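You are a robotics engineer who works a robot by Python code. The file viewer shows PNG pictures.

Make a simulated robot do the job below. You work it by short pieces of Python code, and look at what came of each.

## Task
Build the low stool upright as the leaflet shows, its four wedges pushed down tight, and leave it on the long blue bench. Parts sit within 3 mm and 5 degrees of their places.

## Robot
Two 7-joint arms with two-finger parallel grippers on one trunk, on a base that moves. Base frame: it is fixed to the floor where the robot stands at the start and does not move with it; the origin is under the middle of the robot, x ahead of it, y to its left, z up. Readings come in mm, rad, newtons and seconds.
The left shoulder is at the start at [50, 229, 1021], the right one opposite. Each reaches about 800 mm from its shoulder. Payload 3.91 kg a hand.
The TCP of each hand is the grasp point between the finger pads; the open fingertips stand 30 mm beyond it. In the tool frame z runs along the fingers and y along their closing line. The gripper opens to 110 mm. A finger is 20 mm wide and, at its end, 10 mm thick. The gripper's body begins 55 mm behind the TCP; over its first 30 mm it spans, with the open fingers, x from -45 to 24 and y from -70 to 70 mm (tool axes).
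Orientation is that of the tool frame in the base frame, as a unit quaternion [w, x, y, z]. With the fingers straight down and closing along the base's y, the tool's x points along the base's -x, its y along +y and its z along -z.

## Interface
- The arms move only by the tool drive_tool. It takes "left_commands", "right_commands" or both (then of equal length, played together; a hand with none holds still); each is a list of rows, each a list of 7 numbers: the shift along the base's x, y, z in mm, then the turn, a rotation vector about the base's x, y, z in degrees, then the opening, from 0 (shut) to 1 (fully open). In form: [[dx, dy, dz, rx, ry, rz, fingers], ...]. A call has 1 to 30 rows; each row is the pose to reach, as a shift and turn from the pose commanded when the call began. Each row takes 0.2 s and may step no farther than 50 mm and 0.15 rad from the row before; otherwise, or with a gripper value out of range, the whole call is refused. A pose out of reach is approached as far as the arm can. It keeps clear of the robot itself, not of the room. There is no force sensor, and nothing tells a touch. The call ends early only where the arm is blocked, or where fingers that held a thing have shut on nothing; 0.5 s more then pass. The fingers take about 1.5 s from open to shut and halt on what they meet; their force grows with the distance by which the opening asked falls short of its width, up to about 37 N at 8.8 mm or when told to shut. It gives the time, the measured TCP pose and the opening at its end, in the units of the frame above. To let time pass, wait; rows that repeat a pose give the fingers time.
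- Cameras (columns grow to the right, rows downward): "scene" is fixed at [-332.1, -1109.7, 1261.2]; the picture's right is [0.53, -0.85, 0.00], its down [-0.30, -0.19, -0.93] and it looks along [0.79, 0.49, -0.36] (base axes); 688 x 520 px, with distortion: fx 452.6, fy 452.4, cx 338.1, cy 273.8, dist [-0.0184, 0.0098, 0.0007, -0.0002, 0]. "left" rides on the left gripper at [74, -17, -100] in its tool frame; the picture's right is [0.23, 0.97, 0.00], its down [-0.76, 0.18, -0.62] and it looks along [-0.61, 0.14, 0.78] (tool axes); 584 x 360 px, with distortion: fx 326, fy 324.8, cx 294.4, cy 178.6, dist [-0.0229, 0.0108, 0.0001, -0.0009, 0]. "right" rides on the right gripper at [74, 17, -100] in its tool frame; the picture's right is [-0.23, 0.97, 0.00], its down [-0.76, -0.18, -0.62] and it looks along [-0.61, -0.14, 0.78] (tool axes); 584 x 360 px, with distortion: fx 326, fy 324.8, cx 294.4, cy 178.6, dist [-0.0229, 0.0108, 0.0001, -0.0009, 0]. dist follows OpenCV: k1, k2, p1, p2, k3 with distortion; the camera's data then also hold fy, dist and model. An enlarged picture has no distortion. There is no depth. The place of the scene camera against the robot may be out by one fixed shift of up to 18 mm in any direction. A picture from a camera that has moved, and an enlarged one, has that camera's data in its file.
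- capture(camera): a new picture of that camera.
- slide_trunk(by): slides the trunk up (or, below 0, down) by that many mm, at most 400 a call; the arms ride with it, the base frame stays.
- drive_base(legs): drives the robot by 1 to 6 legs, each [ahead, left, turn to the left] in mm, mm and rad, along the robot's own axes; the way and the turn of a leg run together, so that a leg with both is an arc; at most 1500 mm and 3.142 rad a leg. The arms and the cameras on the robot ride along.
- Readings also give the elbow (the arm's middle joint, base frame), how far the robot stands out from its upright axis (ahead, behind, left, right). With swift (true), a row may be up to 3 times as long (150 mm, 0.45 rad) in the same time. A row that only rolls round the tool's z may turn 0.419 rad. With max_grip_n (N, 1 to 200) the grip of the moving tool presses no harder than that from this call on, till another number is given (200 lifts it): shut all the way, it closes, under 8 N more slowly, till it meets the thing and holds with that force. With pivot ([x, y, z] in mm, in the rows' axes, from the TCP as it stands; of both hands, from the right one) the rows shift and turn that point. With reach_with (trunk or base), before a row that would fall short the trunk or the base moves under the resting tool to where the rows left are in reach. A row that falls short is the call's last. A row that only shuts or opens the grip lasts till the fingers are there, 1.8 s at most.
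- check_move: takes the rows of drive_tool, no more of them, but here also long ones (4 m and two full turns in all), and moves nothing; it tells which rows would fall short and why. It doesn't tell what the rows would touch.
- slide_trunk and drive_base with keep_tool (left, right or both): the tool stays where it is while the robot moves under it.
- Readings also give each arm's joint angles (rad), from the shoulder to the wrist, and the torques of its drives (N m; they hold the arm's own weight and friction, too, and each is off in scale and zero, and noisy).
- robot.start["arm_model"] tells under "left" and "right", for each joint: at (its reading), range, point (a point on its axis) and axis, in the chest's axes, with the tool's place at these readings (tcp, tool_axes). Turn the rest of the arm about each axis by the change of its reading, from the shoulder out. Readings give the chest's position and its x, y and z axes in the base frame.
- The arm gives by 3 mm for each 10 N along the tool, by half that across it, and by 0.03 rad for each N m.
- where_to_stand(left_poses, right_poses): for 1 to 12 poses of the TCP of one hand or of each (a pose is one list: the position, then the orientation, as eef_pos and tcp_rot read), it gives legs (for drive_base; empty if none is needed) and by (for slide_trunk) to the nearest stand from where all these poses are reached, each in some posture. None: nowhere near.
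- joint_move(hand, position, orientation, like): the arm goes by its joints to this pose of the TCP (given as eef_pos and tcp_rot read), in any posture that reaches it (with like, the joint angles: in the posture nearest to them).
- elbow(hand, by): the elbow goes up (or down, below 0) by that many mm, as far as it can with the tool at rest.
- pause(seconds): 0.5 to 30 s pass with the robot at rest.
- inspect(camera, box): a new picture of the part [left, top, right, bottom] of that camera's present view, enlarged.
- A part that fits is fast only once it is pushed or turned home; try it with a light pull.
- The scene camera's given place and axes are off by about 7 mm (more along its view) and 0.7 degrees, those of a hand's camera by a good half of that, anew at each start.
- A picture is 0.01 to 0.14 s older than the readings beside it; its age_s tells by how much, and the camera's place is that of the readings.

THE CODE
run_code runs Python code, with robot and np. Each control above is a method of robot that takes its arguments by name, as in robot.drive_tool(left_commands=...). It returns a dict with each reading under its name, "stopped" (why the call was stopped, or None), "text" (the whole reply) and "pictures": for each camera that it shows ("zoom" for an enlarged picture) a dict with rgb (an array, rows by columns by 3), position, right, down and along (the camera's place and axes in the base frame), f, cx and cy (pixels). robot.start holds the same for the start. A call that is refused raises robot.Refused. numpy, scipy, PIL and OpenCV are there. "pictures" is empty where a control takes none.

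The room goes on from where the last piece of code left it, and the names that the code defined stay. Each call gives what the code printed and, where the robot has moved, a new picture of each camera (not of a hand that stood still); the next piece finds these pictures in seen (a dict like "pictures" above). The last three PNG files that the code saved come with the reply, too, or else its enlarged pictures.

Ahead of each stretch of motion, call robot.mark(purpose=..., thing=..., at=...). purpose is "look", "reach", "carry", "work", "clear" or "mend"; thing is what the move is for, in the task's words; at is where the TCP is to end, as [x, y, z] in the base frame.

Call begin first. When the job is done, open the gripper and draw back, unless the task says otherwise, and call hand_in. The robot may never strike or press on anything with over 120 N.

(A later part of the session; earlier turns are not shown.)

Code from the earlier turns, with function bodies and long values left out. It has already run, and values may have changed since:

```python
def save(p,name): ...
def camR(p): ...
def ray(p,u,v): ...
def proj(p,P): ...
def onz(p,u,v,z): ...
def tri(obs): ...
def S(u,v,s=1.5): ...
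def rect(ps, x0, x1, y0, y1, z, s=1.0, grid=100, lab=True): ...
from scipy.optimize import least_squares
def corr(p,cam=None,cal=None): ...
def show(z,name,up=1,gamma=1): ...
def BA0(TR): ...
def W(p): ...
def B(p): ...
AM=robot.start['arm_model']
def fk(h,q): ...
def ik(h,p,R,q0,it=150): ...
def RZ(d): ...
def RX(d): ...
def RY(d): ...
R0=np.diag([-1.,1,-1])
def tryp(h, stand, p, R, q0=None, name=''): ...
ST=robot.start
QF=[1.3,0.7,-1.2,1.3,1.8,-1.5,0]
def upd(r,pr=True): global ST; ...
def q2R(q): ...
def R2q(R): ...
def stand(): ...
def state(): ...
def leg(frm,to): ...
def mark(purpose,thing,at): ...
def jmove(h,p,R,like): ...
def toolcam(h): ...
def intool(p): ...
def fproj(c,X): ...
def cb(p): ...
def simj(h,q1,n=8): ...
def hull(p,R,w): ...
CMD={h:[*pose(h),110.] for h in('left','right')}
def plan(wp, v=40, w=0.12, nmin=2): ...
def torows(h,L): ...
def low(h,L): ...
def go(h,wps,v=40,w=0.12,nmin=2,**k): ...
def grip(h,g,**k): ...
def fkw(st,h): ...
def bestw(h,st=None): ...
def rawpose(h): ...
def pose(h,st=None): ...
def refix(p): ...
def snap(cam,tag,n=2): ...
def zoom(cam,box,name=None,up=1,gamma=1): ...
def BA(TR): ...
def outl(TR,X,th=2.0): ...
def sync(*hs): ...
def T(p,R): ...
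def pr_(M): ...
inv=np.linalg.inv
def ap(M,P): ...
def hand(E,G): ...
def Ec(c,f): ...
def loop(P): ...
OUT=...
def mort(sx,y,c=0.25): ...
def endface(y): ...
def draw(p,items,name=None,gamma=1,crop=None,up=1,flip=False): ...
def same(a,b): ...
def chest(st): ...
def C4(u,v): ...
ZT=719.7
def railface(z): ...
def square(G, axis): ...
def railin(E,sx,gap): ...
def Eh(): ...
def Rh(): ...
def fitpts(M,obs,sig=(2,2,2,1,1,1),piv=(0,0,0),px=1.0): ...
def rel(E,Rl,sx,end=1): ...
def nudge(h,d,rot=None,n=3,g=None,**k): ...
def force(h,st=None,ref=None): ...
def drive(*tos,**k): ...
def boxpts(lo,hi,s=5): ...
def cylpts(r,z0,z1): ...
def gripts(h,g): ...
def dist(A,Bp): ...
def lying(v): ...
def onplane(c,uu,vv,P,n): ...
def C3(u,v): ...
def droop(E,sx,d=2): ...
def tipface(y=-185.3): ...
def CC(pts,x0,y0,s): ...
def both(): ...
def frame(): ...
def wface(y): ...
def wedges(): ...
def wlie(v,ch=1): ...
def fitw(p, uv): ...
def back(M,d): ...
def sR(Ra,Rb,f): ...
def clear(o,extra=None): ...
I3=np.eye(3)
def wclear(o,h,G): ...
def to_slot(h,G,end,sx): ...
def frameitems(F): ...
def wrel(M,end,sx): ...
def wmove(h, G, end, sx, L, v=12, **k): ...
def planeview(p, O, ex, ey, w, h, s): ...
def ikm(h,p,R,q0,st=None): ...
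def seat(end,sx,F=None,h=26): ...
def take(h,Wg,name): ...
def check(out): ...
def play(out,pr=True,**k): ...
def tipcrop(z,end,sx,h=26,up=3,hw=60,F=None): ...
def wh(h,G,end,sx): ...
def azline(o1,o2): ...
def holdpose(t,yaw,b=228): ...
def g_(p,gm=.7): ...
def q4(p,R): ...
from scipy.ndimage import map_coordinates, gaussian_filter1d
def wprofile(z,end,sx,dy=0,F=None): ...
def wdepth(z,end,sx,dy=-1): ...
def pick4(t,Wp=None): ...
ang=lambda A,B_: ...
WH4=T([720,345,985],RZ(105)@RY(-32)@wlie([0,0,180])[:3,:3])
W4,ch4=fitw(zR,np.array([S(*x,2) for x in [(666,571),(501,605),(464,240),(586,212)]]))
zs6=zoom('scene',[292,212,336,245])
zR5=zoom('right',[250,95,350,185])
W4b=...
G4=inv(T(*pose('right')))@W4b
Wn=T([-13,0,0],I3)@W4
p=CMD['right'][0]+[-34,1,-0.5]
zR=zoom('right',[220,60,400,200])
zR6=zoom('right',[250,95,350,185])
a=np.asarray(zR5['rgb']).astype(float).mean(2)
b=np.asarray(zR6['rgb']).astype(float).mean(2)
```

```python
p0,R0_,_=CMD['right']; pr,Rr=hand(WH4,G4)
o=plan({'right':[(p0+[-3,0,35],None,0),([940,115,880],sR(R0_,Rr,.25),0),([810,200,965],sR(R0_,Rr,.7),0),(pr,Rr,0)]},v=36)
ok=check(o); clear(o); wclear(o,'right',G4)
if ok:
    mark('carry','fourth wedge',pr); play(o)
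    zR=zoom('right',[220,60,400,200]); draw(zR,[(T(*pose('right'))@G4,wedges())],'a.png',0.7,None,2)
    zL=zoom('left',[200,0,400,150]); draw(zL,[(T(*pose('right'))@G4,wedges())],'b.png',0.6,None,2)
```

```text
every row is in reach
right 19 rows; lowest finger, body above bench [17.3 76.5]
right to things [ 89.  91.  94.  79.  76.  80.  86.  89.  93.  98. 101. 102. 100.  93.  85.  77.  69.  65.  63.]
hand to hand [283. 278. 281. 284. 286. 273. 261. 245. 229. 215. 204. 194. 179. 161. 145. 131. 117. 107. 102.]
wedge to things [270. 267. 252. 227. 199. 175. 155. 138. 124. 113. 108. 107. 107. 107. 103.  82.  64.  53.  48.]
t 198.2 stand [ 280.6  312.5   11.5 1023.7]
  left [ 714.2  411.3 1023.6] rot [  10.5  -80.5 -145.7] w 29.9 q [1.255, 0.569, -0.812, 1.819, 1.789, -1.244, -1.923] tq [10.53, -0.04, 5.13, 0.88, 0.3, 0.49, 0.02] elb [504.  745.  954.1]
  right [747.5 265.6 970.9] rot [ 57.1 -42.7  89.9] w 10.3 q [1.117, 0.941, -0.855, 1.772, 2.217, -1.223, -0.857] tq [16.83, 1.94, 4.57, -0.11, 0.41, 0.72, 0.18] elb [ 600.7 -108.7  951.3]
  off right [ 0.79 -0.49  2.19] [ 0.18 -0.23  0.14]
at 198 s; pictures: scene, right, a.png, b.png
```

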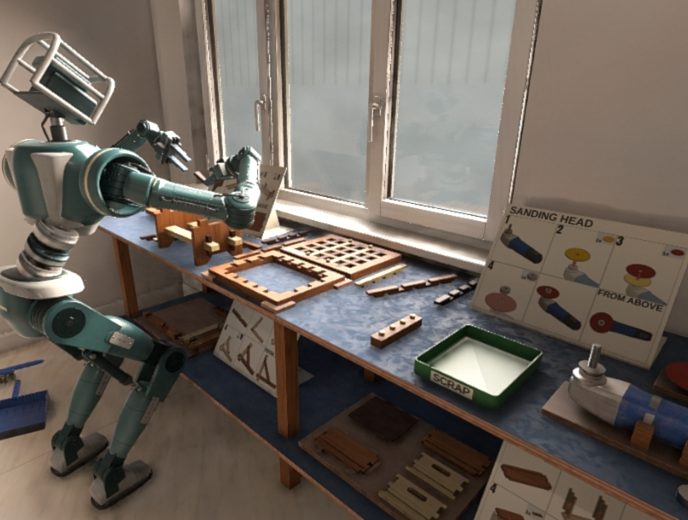

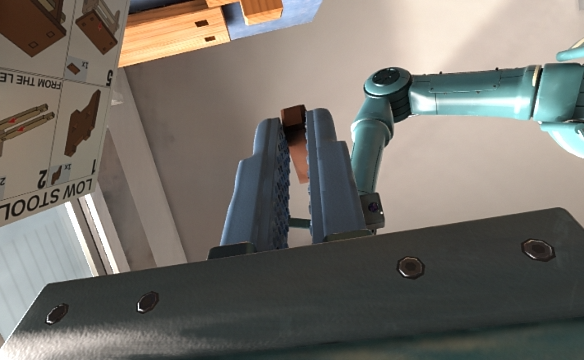

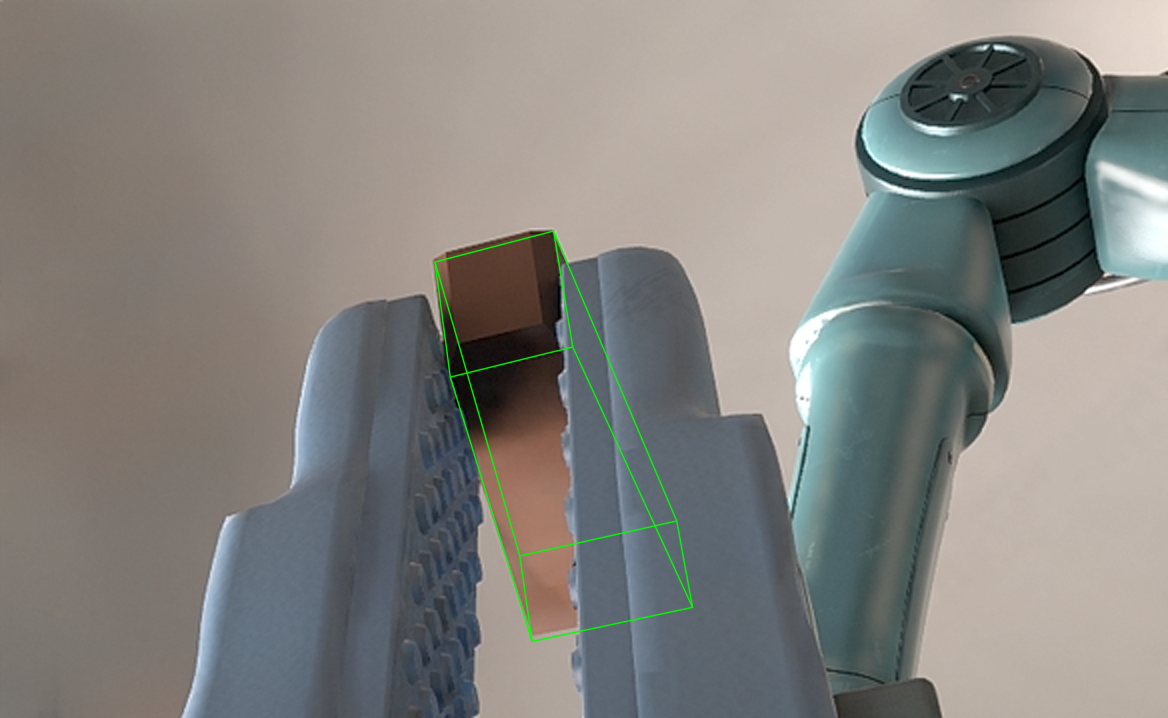

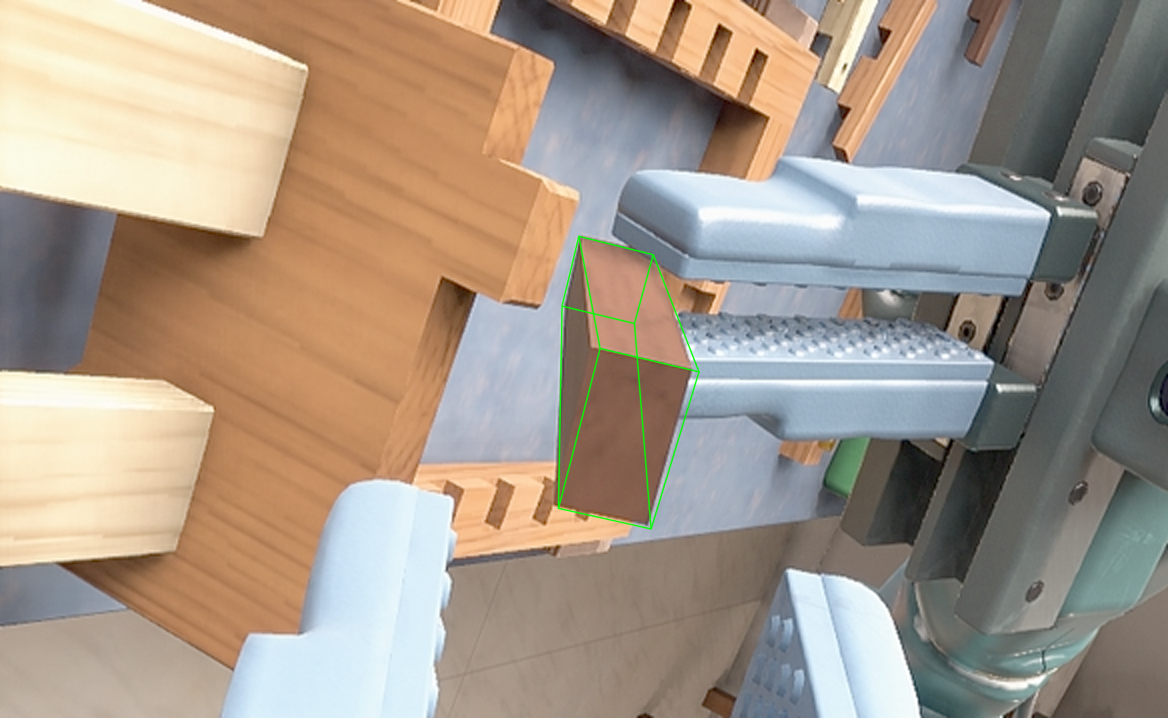

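```python
zT1=zoom('right',[100,0,330,100]); sR41=snap('right','sR41')
Wg=fitpts(T(*pose('right'))@G4,[(zL,[(20.6,5.9,0),(20.6,-5.9,0),(0,5.9,0),(0,-5.9,0),(11,5.9,-69),(11,-5.9,-69)],[S(*x,2) for x in[(591,347),(693,371),(556,506),(648,524),(583,237),(654,255)]]),
   (zR,[(20.6,-5.9,0),(11,5.9,-69),(0,5.9,-69)],[S(*x,2) for x in[(530,635),(435,259),(553,231)]])],sig=(2,2,2,2,2,2),piv=(5,0,-65),px=1.0)
GL=take('left',Wg,'fourth wedge')
zL=zoom('left',[200,20,400,180]); draw(zL,[(Eh(),wedges())],'b.png',0.6,None,2); show(zT1,'a.png',2,.6)
```

```text
fit [-0.15 -0.53 -0.87 -0.8  -0.09  0.97] rms px 0.641367525730516
  off left [ 0.2   0.45 -1.2 ] [ 0.25 -0.07  0.16]
tool error [ 0.2  0.4 -1.2]
  off left [ 0.38  0.72 -2.25] [ 0.16 -0.04  0.38]
10.8
[12.5 -0.  17.1]
  off right [ 0.67 -0.72  1.78] [ 0.16 -0.09  0.1 ]
at 201 s; pictures: scene, right, left, b.png, a.png
```

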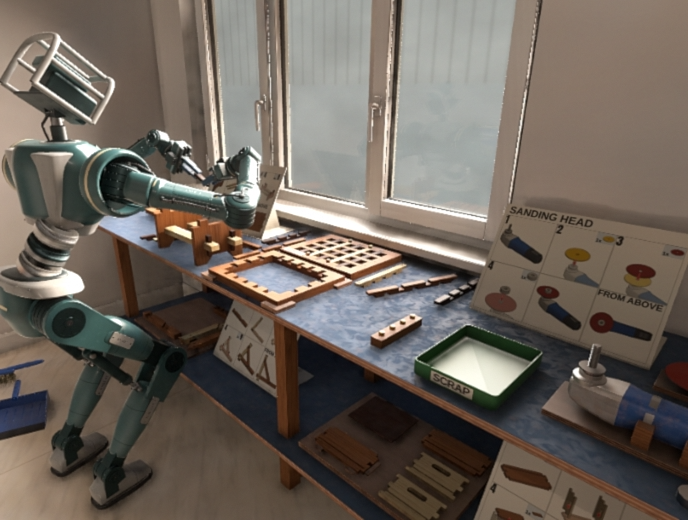

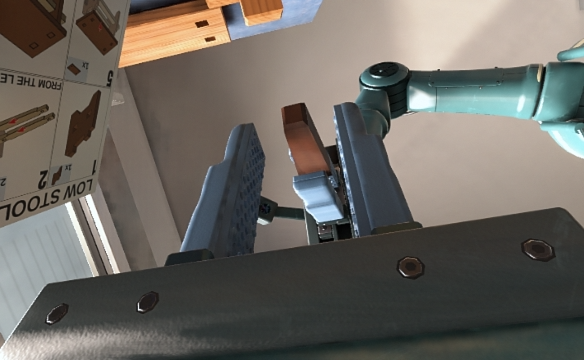

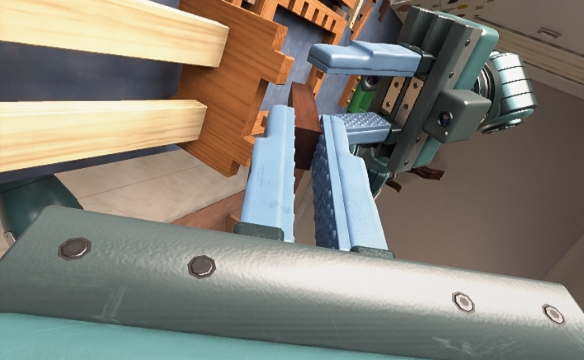

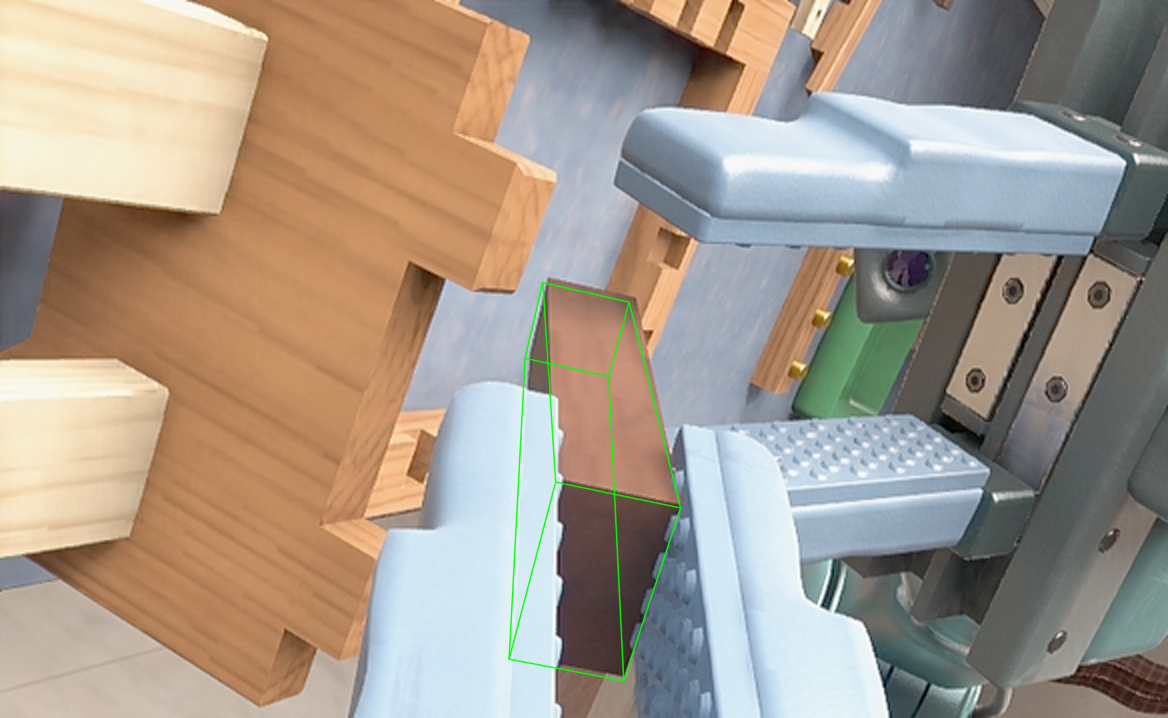

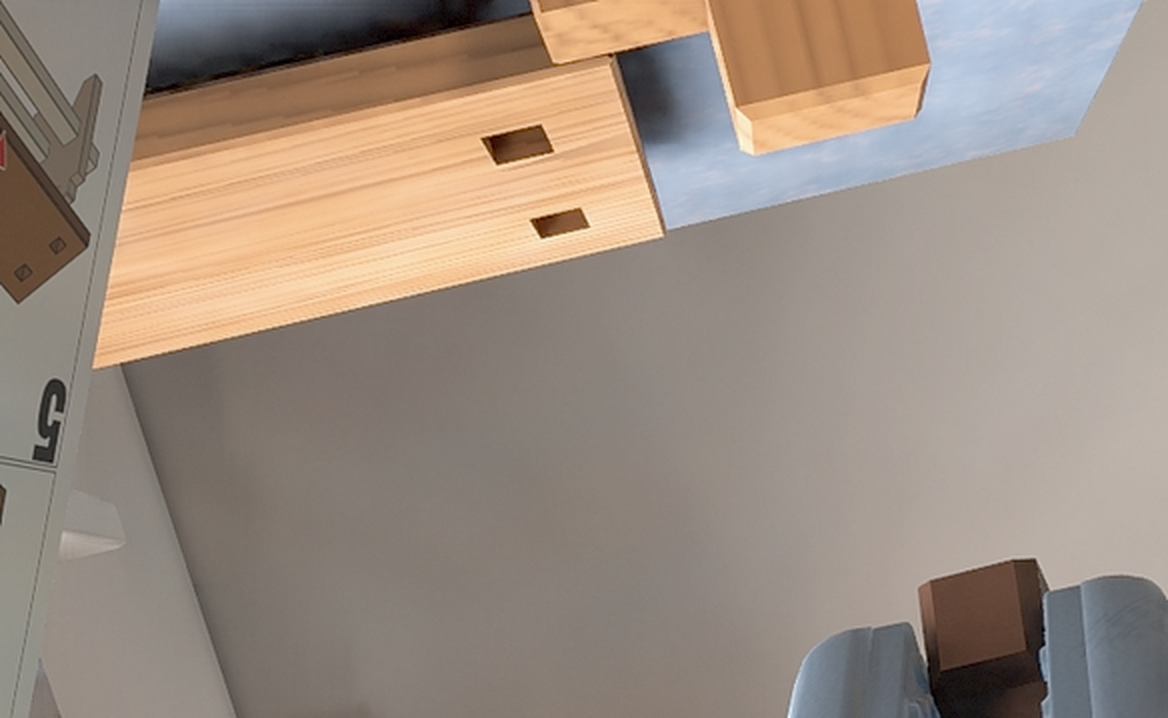

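```python
GL=inv(T(*pose('left')))@fitpts(Eh(),[(zL,[(20.6,-5.9,0),(0,-5.9,0),(11,5.9,-69),(11,-5.9,-69)],[S(*x,2) for x in[(680,503),(626,676),(547,278),(636,298)]])],sig=(1,.3,1,.5,1.5,.3))
FR=T([681,285.3,ZT],RZ(0.1))
p0,Ra,_=CMD['left']; p,R=hand(seat(1,1,h=79)@T([5,0,0],I3),GL)
q0,Rq,_=CMD['right']; RV=RZ(90)@R0
o=plan({'left':[(p0-Ra[:,2]*15,Ra,0),([724,425,1000],sR(Ra,R,.5),0),([p[0],p[1]+14,965],sR(Ra,R,.95),0),(p,R,0)],
        'right':[(q0-Rq[:,2]*14,Rq,34),([725,215,985],sR(Rq,RV,.45),34),([693,173,985],sR(Rq,RV,.9),34),([690,168,985],RV,34)]},v=30)
ok=check(o); clear(o); wclear(o,'left',GL)
print(np.array(AM['left']['range']).T)
```

```text
fit [ 0.38 -0.06 -0.27 -0.47 -0.2   0.1 ] rms px 0.4762868910710747
every row is in reach
left 18 rows; lowest finger, body above bench [141.2 225.7]
right 18 rows; lowest finger, body above bench [230.7 213.5]
left to things [110. 110. 105. 102.  99.  98.  97.  95.  94.  93.  91.  86.  81.  73.  62.  35.  11.   7.]
right to things [ 71.  80.  93. 105. 115. 112. 109. 105.  99.  94.  89.  86.  84.  84.  84.  85.  85.  85.]
hand to hand [ 61.  77.  93. 105. 116. 127. 138. 151. 167. 185. 204. 223. 224. 211. 200. 189. 178. 172.]
wedge to things [13. 29. 49. 66. 82. 74. 65. 56. 49. 43. 36. 30. 23. 18. 16. 13.  8.  5.]
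[[-1.2 -0.4 -2.6  0.  -2.9 -2.  -3. ]
 [ 3.   2.6  2.6  2.5  2.9  2.   3. ]]
at 201 s; pictures: scene
```

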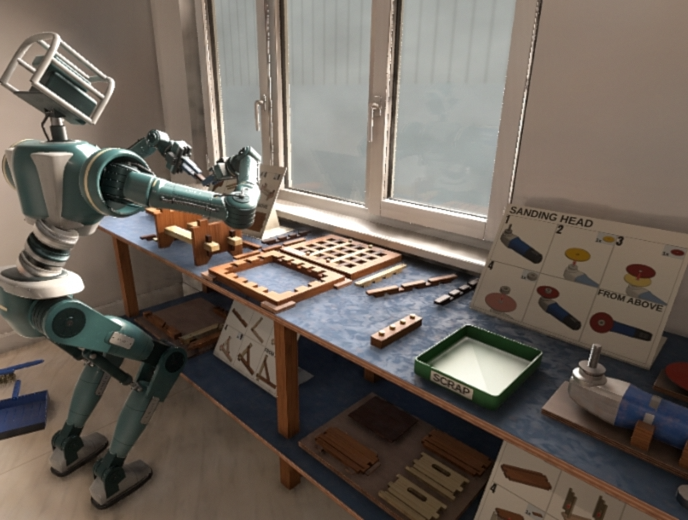

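```python
mark('carry','fourth wedge',p); play(o); wrel(Eh(),1,1)
zL=zoom('left',[100,10,400,190]); draw(zL,[(Eh(),wedges())]+frameitems(FR)+[(seat(1,-1,h=24.6),wedges())],'a.png',0.9,None,2);
zR=zoom('right',[170,0,450,170]); draw(zR,frameitems(FR)+[(FR@T([0,-130,0],I3),endface(10))],'b.png',0.9,None,2);
```

```text
t 205.6 stand [ 280.6  312.5   11.5 1024.7]
  left [725.1 443.1 887.6] rot [ -0.1   0.4 -90.1] w 10.8 q [1.63, 0.346, -1.482, 1.569, 1.63, -1.686, -0.548] tq [12.18, -0.99, 5.29, -0.23, 0.08, -0.12, 0.02] elb [ 554.6  685.2 1043.8]
  right [690.7 167.3 984.2] rot [ 0.3 -0.3 90. ] w 34.4 q [1.778, 0.949, -1.302, 2.019, 1.885, -1.899, -0.227] tq [13.62, -0.95, 4.23, -1.23, -0.02, 0.22, 0.06] elb [ 608.2 -102.4 1069.9]
  off left [-0.75  0.5  -3.41] [-0.04 -0.13 -0.11]
  off right [ 0.7  -0.66 -0.79] [0.32 0.   0.02]
wedge head [ 5.49  0.74 75.6 ] tip [5.44 0.58 6.6 ] angles [-0.13  0.04 -0.11]
at 206 s; pictures: scene, right, left, a.png, b.png
```

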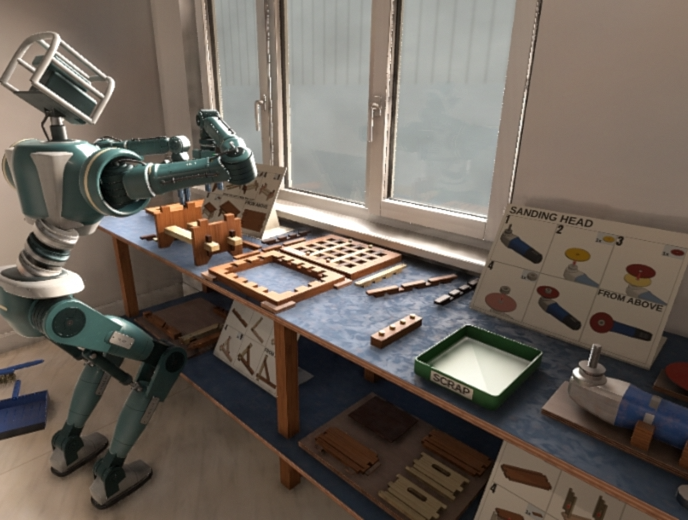

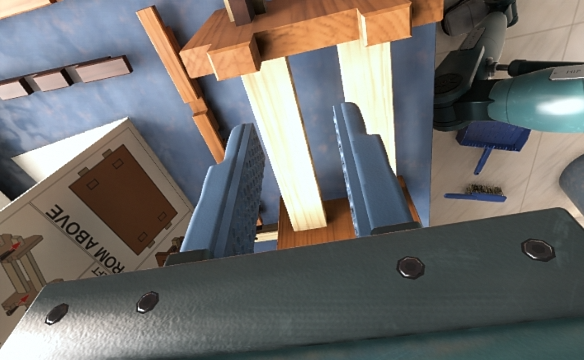

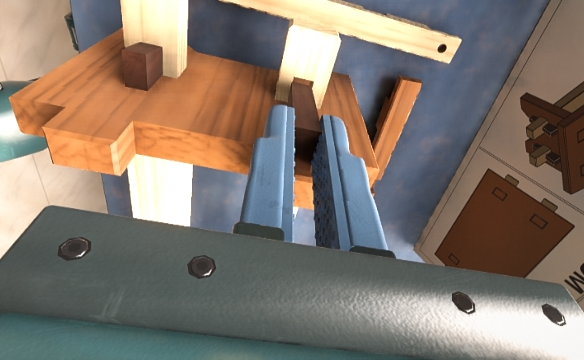

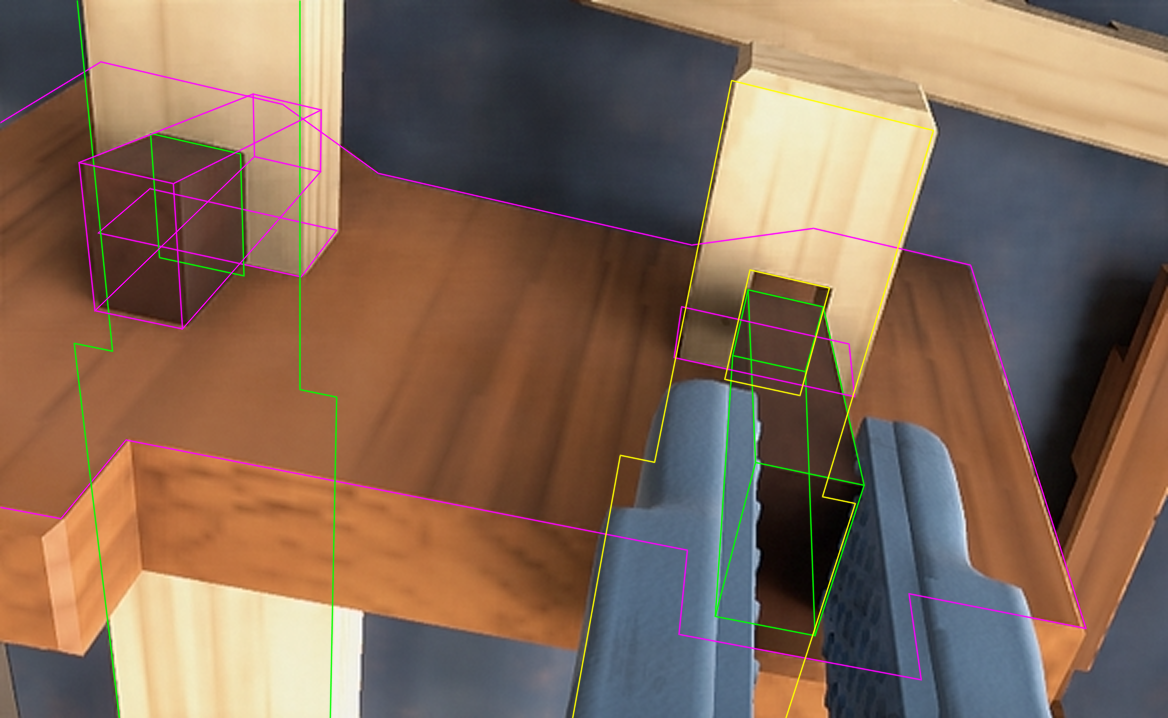

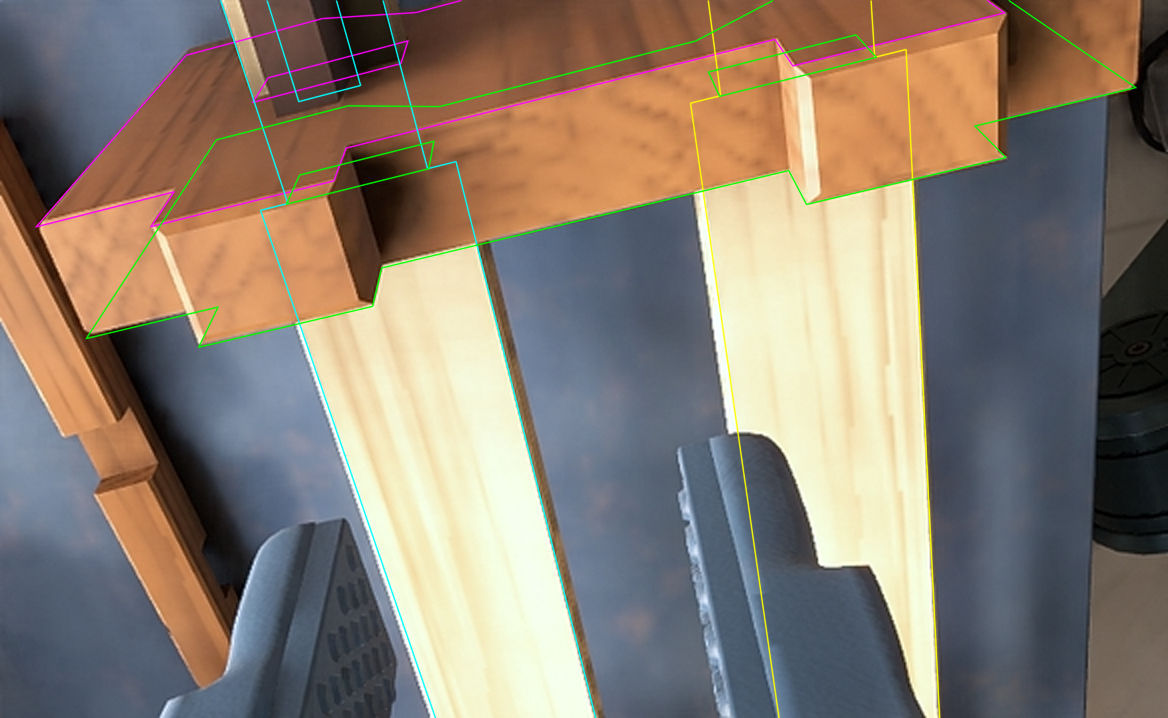

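```python
def wp_(x,y,h): return hand(seat(1,1,h=h)@T([x,y,0],I3),GL)[0]
mark('carry','fourth wedge',wp_(.8,-.6,30))
go('left',[(wp_(2.8,-.6,73),None,0),(wp_(1.6,-.6,58),None,0),(wp_(.8,-.6,30),None,0)],v=12,pr=False)
ref=ST; wrel(Eh(),1,1)
zL=zoom('left',[100,10,400,190]); draw(zL,[(Eh(),wedges())]+frameitems(FR),'a.png',0.9,None,2);
```

```text
off left [-0.44 -0.21 -1.27] [-0.44  0.05 -0.2 ]
wedge head [ 0.46 -0.1  28.82] tip [ -0.08  -0.05 -40.18] angles [ 0.05  0.44 -0.2 ]
at 207 s; pictures: scene, left, a.png
```

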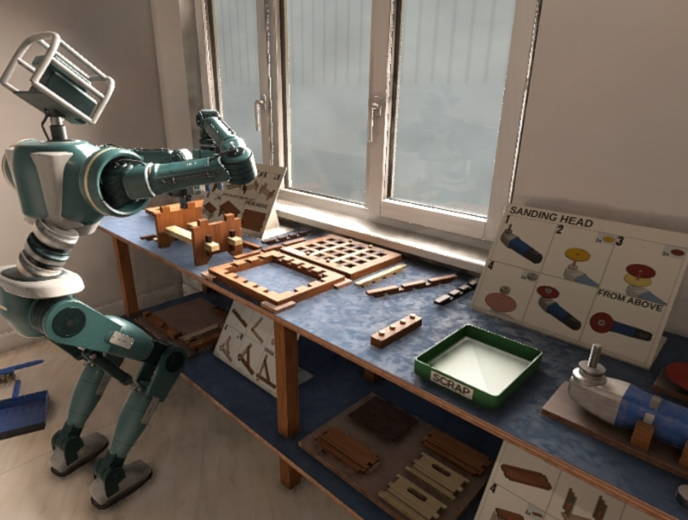

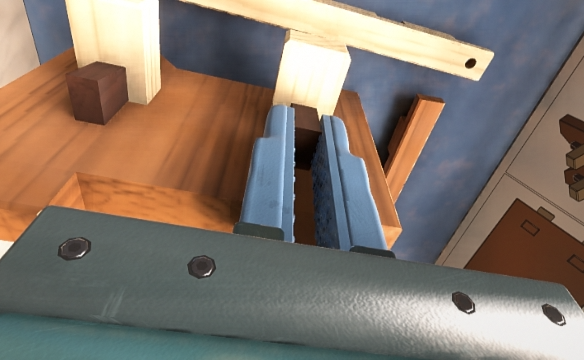

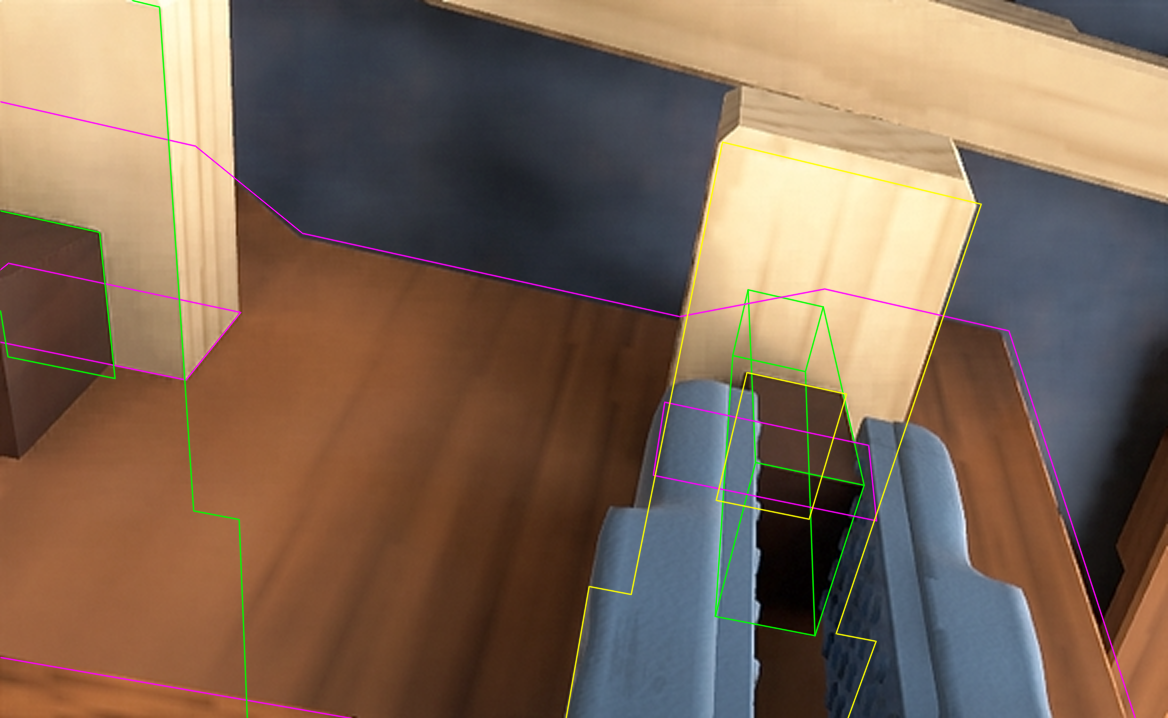

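```python
mark('work','fourth wedge',CMD['left'][0]+[0,0,-9.2])
go('left',[(CMD['left'][0]+[0,-0.3,-9.2],None,0)],v=4,pr=False); print(force('left',ref=ref)); wrel(Eh(),1,1)
zL=zoom('left',[60,10,400,190]); draw(zL,[(Eh(),wedges())]+frameitems(FR)+[(seat(1,-1,h=24.6),wedges())],'a.png',1.1,None,2);
```

```text
off left [-0.08  0.26  2.36] [-0.32 -0.12 -0.18]
[-0.8  0.5 -3.9]
wedge head [ 0.67 -0.52 23.23] tip [  0.28  -0.67 -45.77] angles [-0.12  0.32 -0.18]
at 208 s; pictures: scene, left, a.png
```

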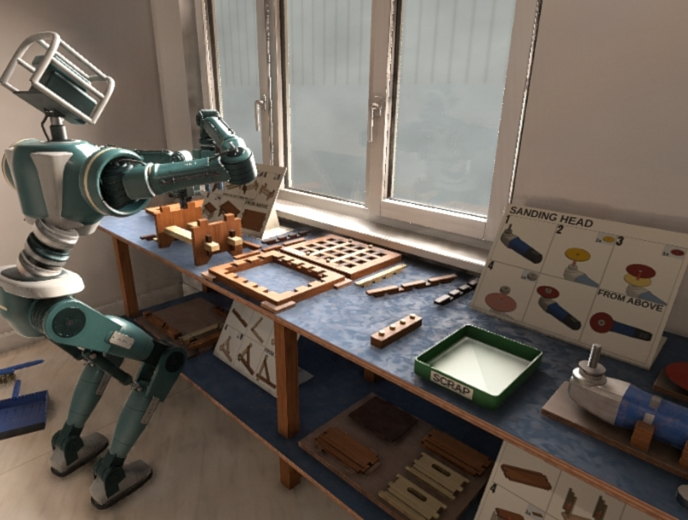

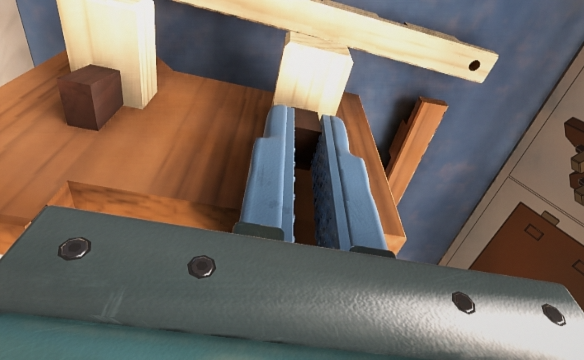

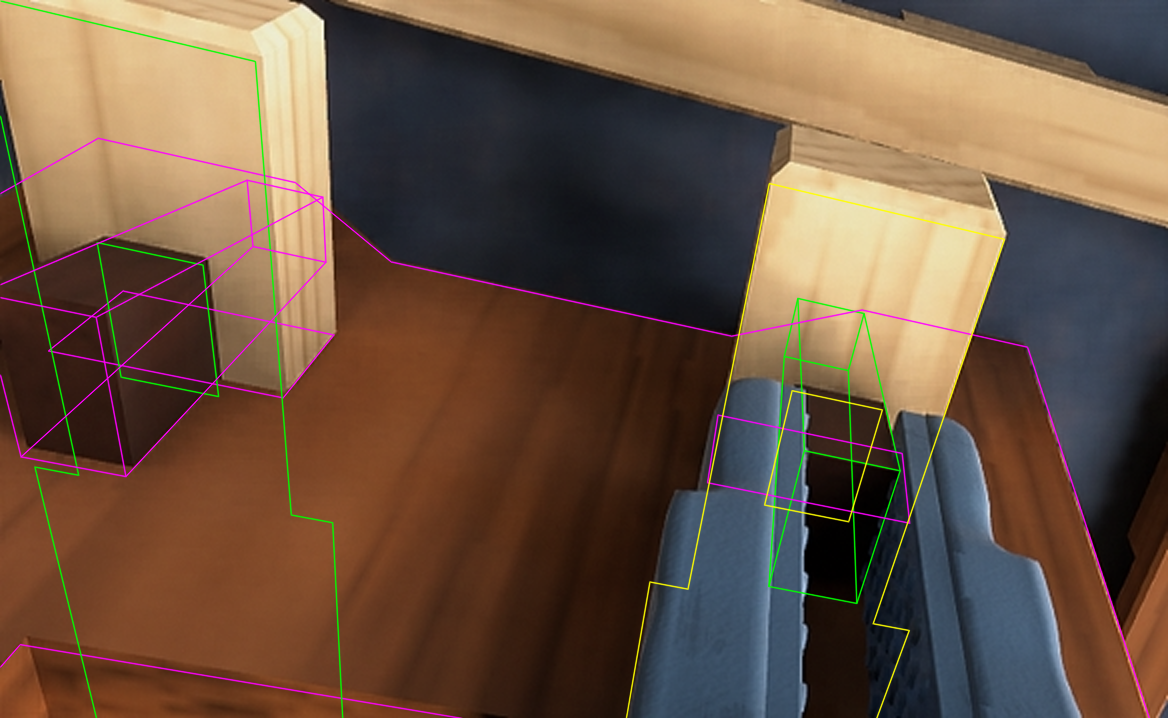

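```python
zA=zoom('left',[260,25,370,145],'a.png',2,1.2); zB=zoom('left',[40,0,170,135],'b.png',2,1.0)
P3=[[30,183.3,75],[60,183.3,75],[-30,183.3,75],[-45-5.9,157,75],[-45+5.9,157,75],[-30,140,75],[100,140,0],[-35,140,130]]
uv=[S(*x,2) for x in [(771,179),(1004,234),(259,55),(103,237),(208,259),(284,391),(1026,346),(27,637)]]
F_=fitpts(FR,[(zL,P3,uv)],sig=(3,3,3,.3,.3,.5),piv=(45,150,75),px=.5)
print((inv(seat(1,1,F_,h=0))@Eh())[:3,3])
zs5=zoom('scene',[190,215,250,260]); print(*wdepth(zs5,-1,1),'|',*wdepth(zs5,-1,-1,-2))
```

```text
fit [-0.46 -1.07 -4.11 -0.85  2.69 -1.2 ] rms px 3.485195250018304
[ 1.3  0.1 27.2]
23.5 23.2 69.3 2.4 -25.9 | 24.3 24.0 69.3 2.35 -26.0
at 208 s; pictures: a.png, b.png
```

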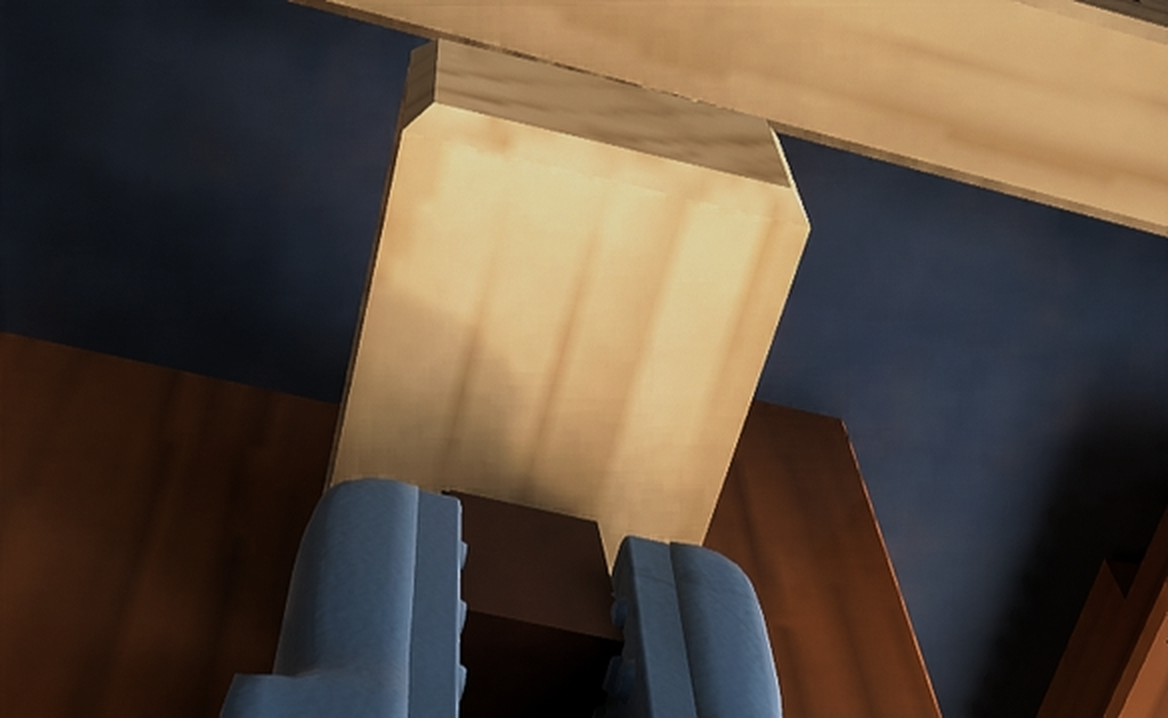

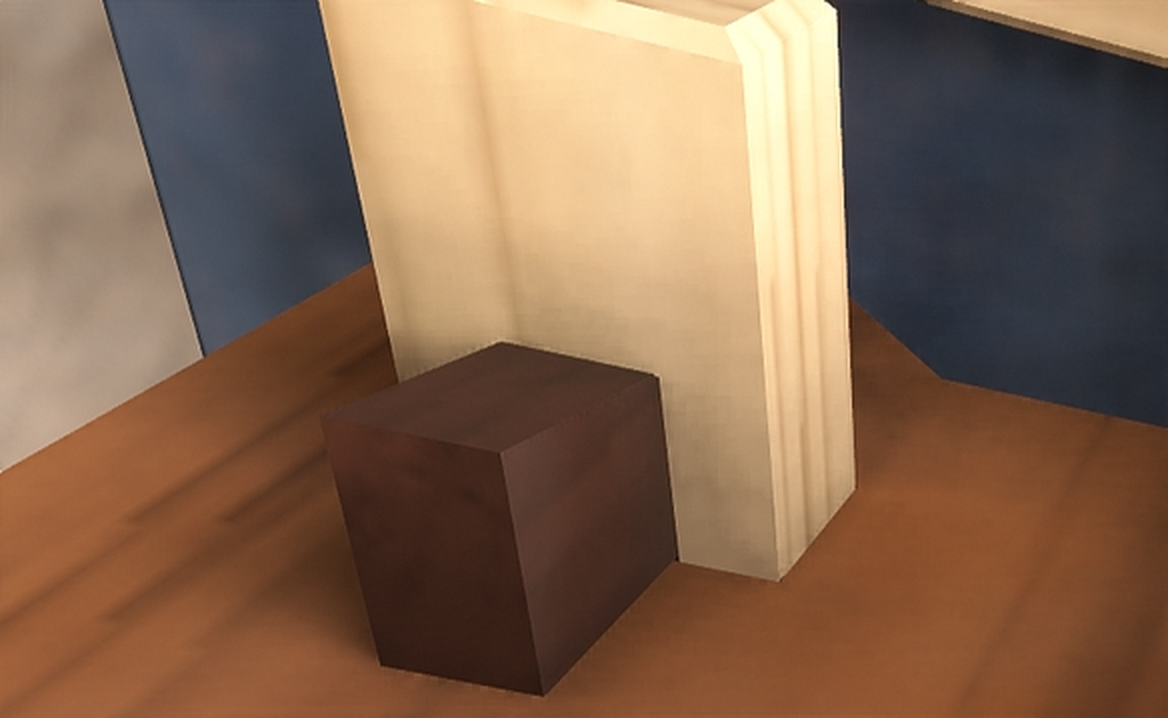

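```python
print(OUT)
F_=fitpts(FR,[(zA,[[30,183.3,75],[60,183.3,75],[45-6.4,157,75]],[S(*x,2) for x in[(402,131),(810,229),(441,489)]]),
  (zB,[[-30,183.3,75],[-45+6.4,157,75],[-30,140,75],[-45+6.4,140,75]],[S(*x,2) for x in[(742,64),(659,376),(779,581),(679,561)]])],sig=(3,3,3,.3,.3,.5),piv=(45,150,75),px=1)
print((inv(seat(1,1,F_,h=0))@Eh())[:3,3])
M3=fitpts(seat(1,-1,F_,h=24.6),[(zB,[(20.6,5.9,0),(20.6,-5.9,0),(0,5.9,0),(0,-5.9,0)],[S(*x,2) for x in[(322,414),(501,452),(381,664),(544,695)]])],sig=(.3,.4,3,.5,.5,.5))
print((inv(seat(1,-1,F_,h=0))@M3)[:3,3])
# visible slope length on the held wedge
c=cb(zA); 
for uv in[(598,521),(612,638)]:
    s=least_squares(lambda z:(fproj(c,ap(Eh(),[20.6+z[0]*.1391,z[1],z[0]]))[0]-S(*uv,2)),[-10,-5]); print(s.x)
```

```text
[(-90, 0), (-55, 0), (-30, 25), (30, 25), (55, 0), (90, 0), (90, 130), (65, 130), (65, 148), (35, 148), (35, 130), (-35, 130), (-35, 148), (-65, 148), (-65, 130), (-90, 130)]
fit [ 0.3   0.29 -1.13 -0.13  0.07 -0.05] rms px 0.5056992816412565
[ 0.3 -0.2 24.3]
fit [ 0.09  0.13 -0.52  0.13 -0.1  -0.26] rms px 0.4301029058191485
[ 0.1  0.1 24.1]
[-23.9  -6. ]
[ 0.2 -5. ]
at 208 s; pictures: none, as the robot has not moved
```

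```python
mark('work','fourth wedge',CMD['left'][0]+[0,0,5.5])
nudge('left',[0,0,5.5],pr=False); print(force('left',ref=ref)); wrel(Eh(),1,1)
zA2=zoom('left',[260,25,370,145],'a.png',2,1.2)
```

```text
off left [-0.15  0.47 -2.75] [-0.27 -0.09 -0.06]
[-0.8  1.   1.9]
wedge head [ 0.89 -0.47 23.61] tip [  0.57  -0.58 -45.39] angles [-0.09  0.27 -0.06]
at 209 s; pictures: scene, a.png
```

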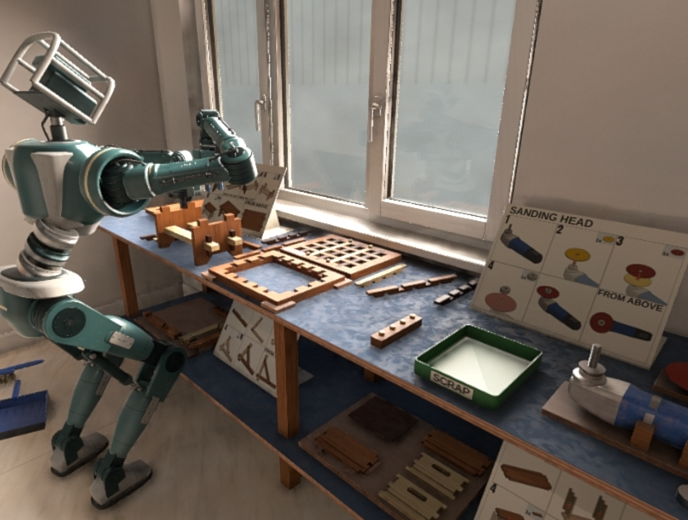

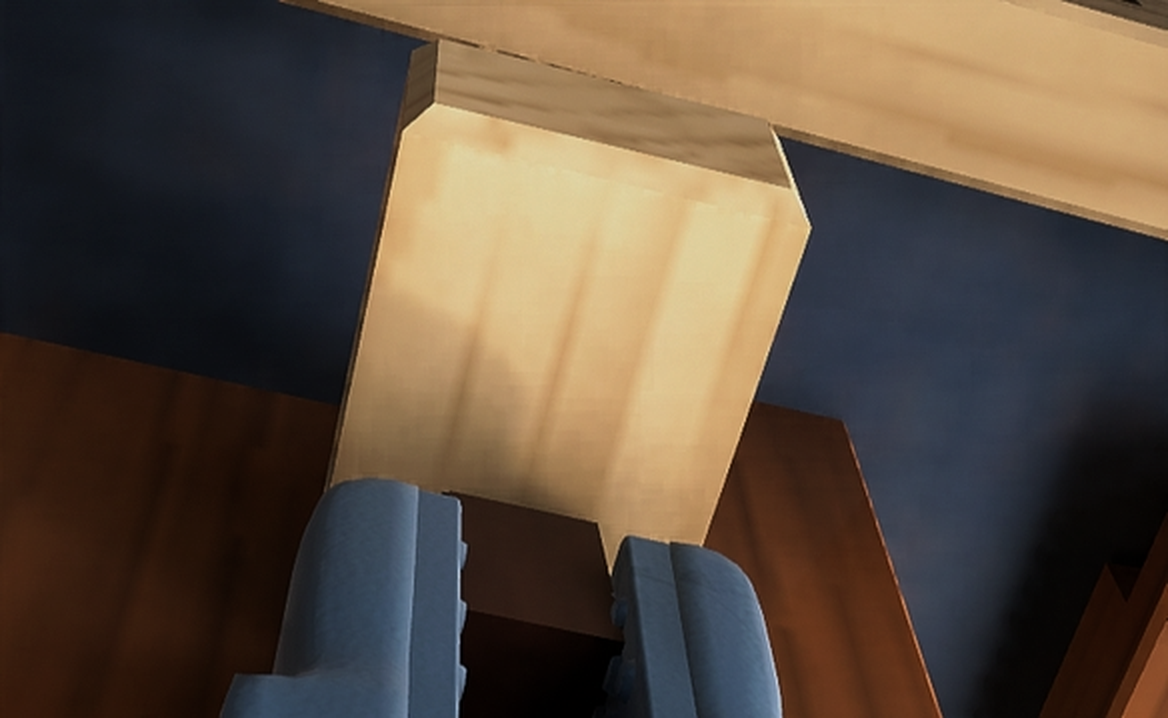

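```python
nudge('left',[0,0,2.2],n=2,pr=False); print(force('left',ref=ref)); wrel(Eh(),1,1)
zA2=zoom('left',[260,25,370,145],'a.png',2,1.2)
```

```text
off left [-0.5   0.31 -1.08] [ 0.04 -0.01 -0.07]
[-0.9 -4.3  2.1]
wedge head [ 0.82 -0.09 27.41] tip [  0.86  -0.1  -41.59] angles [-0.01 -0.04 -0.07]
at 210 s; pictures: scene, left, a.png
```

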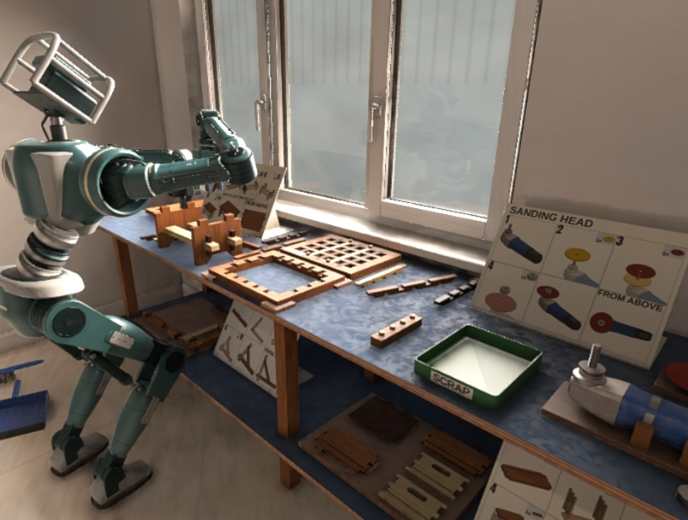

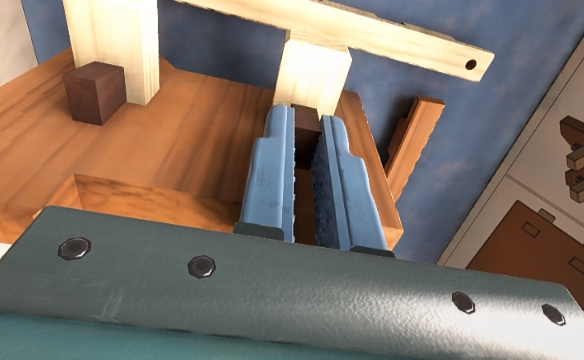

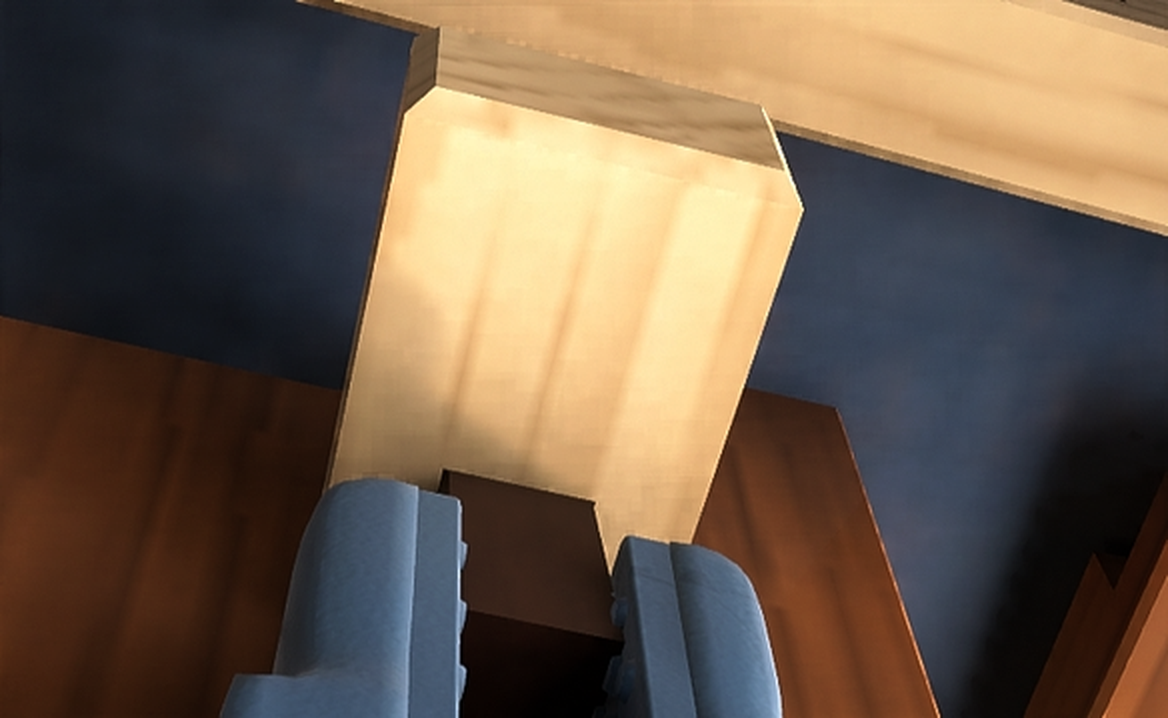

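```python
p=CMD['left'][0].copy()
mark('work','fourth wedge',p+[0,0,-9.4])
go('left',[(p+[0,1,16],None,0),(p+[0,.3,1],None,0),(p+[0,0,-9.4],None,0)],v=6,pr=False)
print(force('left',ref=ref)); wrel(Eh(),1,1)
zA3=zoom('left',[260,25,370,145],'a.png',2,1.2)
def slopelen(z,M):
    zz=np.arange(3,-34,-0.02); im=np.asarray(z['rgb']).astype(float).mean(2)
    I=np.mean([map_coordinates(im,fproj(cb(z),ap(M,np.c_[20.6+zz*.1391,np.full_like(zz,y),zz]))[:,::-1].T,order=1) for y in np.linspace(-4,3,25)],0)
    g=gaussian_filter1d(I,12,order=1); m=zz>-5
    return round(zz[m][np.argmax(g[m])],2),round(zz[~m][np.argmax(g[~m])],2)
for z in(zA,zA2,zA3): print(slopelen(z,T(*pose('left',z['st']))@GL))
```

```text
off left [ 0.2  -0.07  4.16] [-0.11 -0.22 -0.15]
[-0.1 -4.5 -8.8]
wedge head [ 0.39 -0.84 23.28] tip [  0.26  -1.1  -45.72] angles [-0.22  0.11 -0.15]
(np.float64(0.54), np.float64(-23.64))
(np.float64(0.54), np.float64(-28.54))
(np.float64(0.46), np.float64(-22.72))
at 212 s; pictures: scene, left, a.png
```

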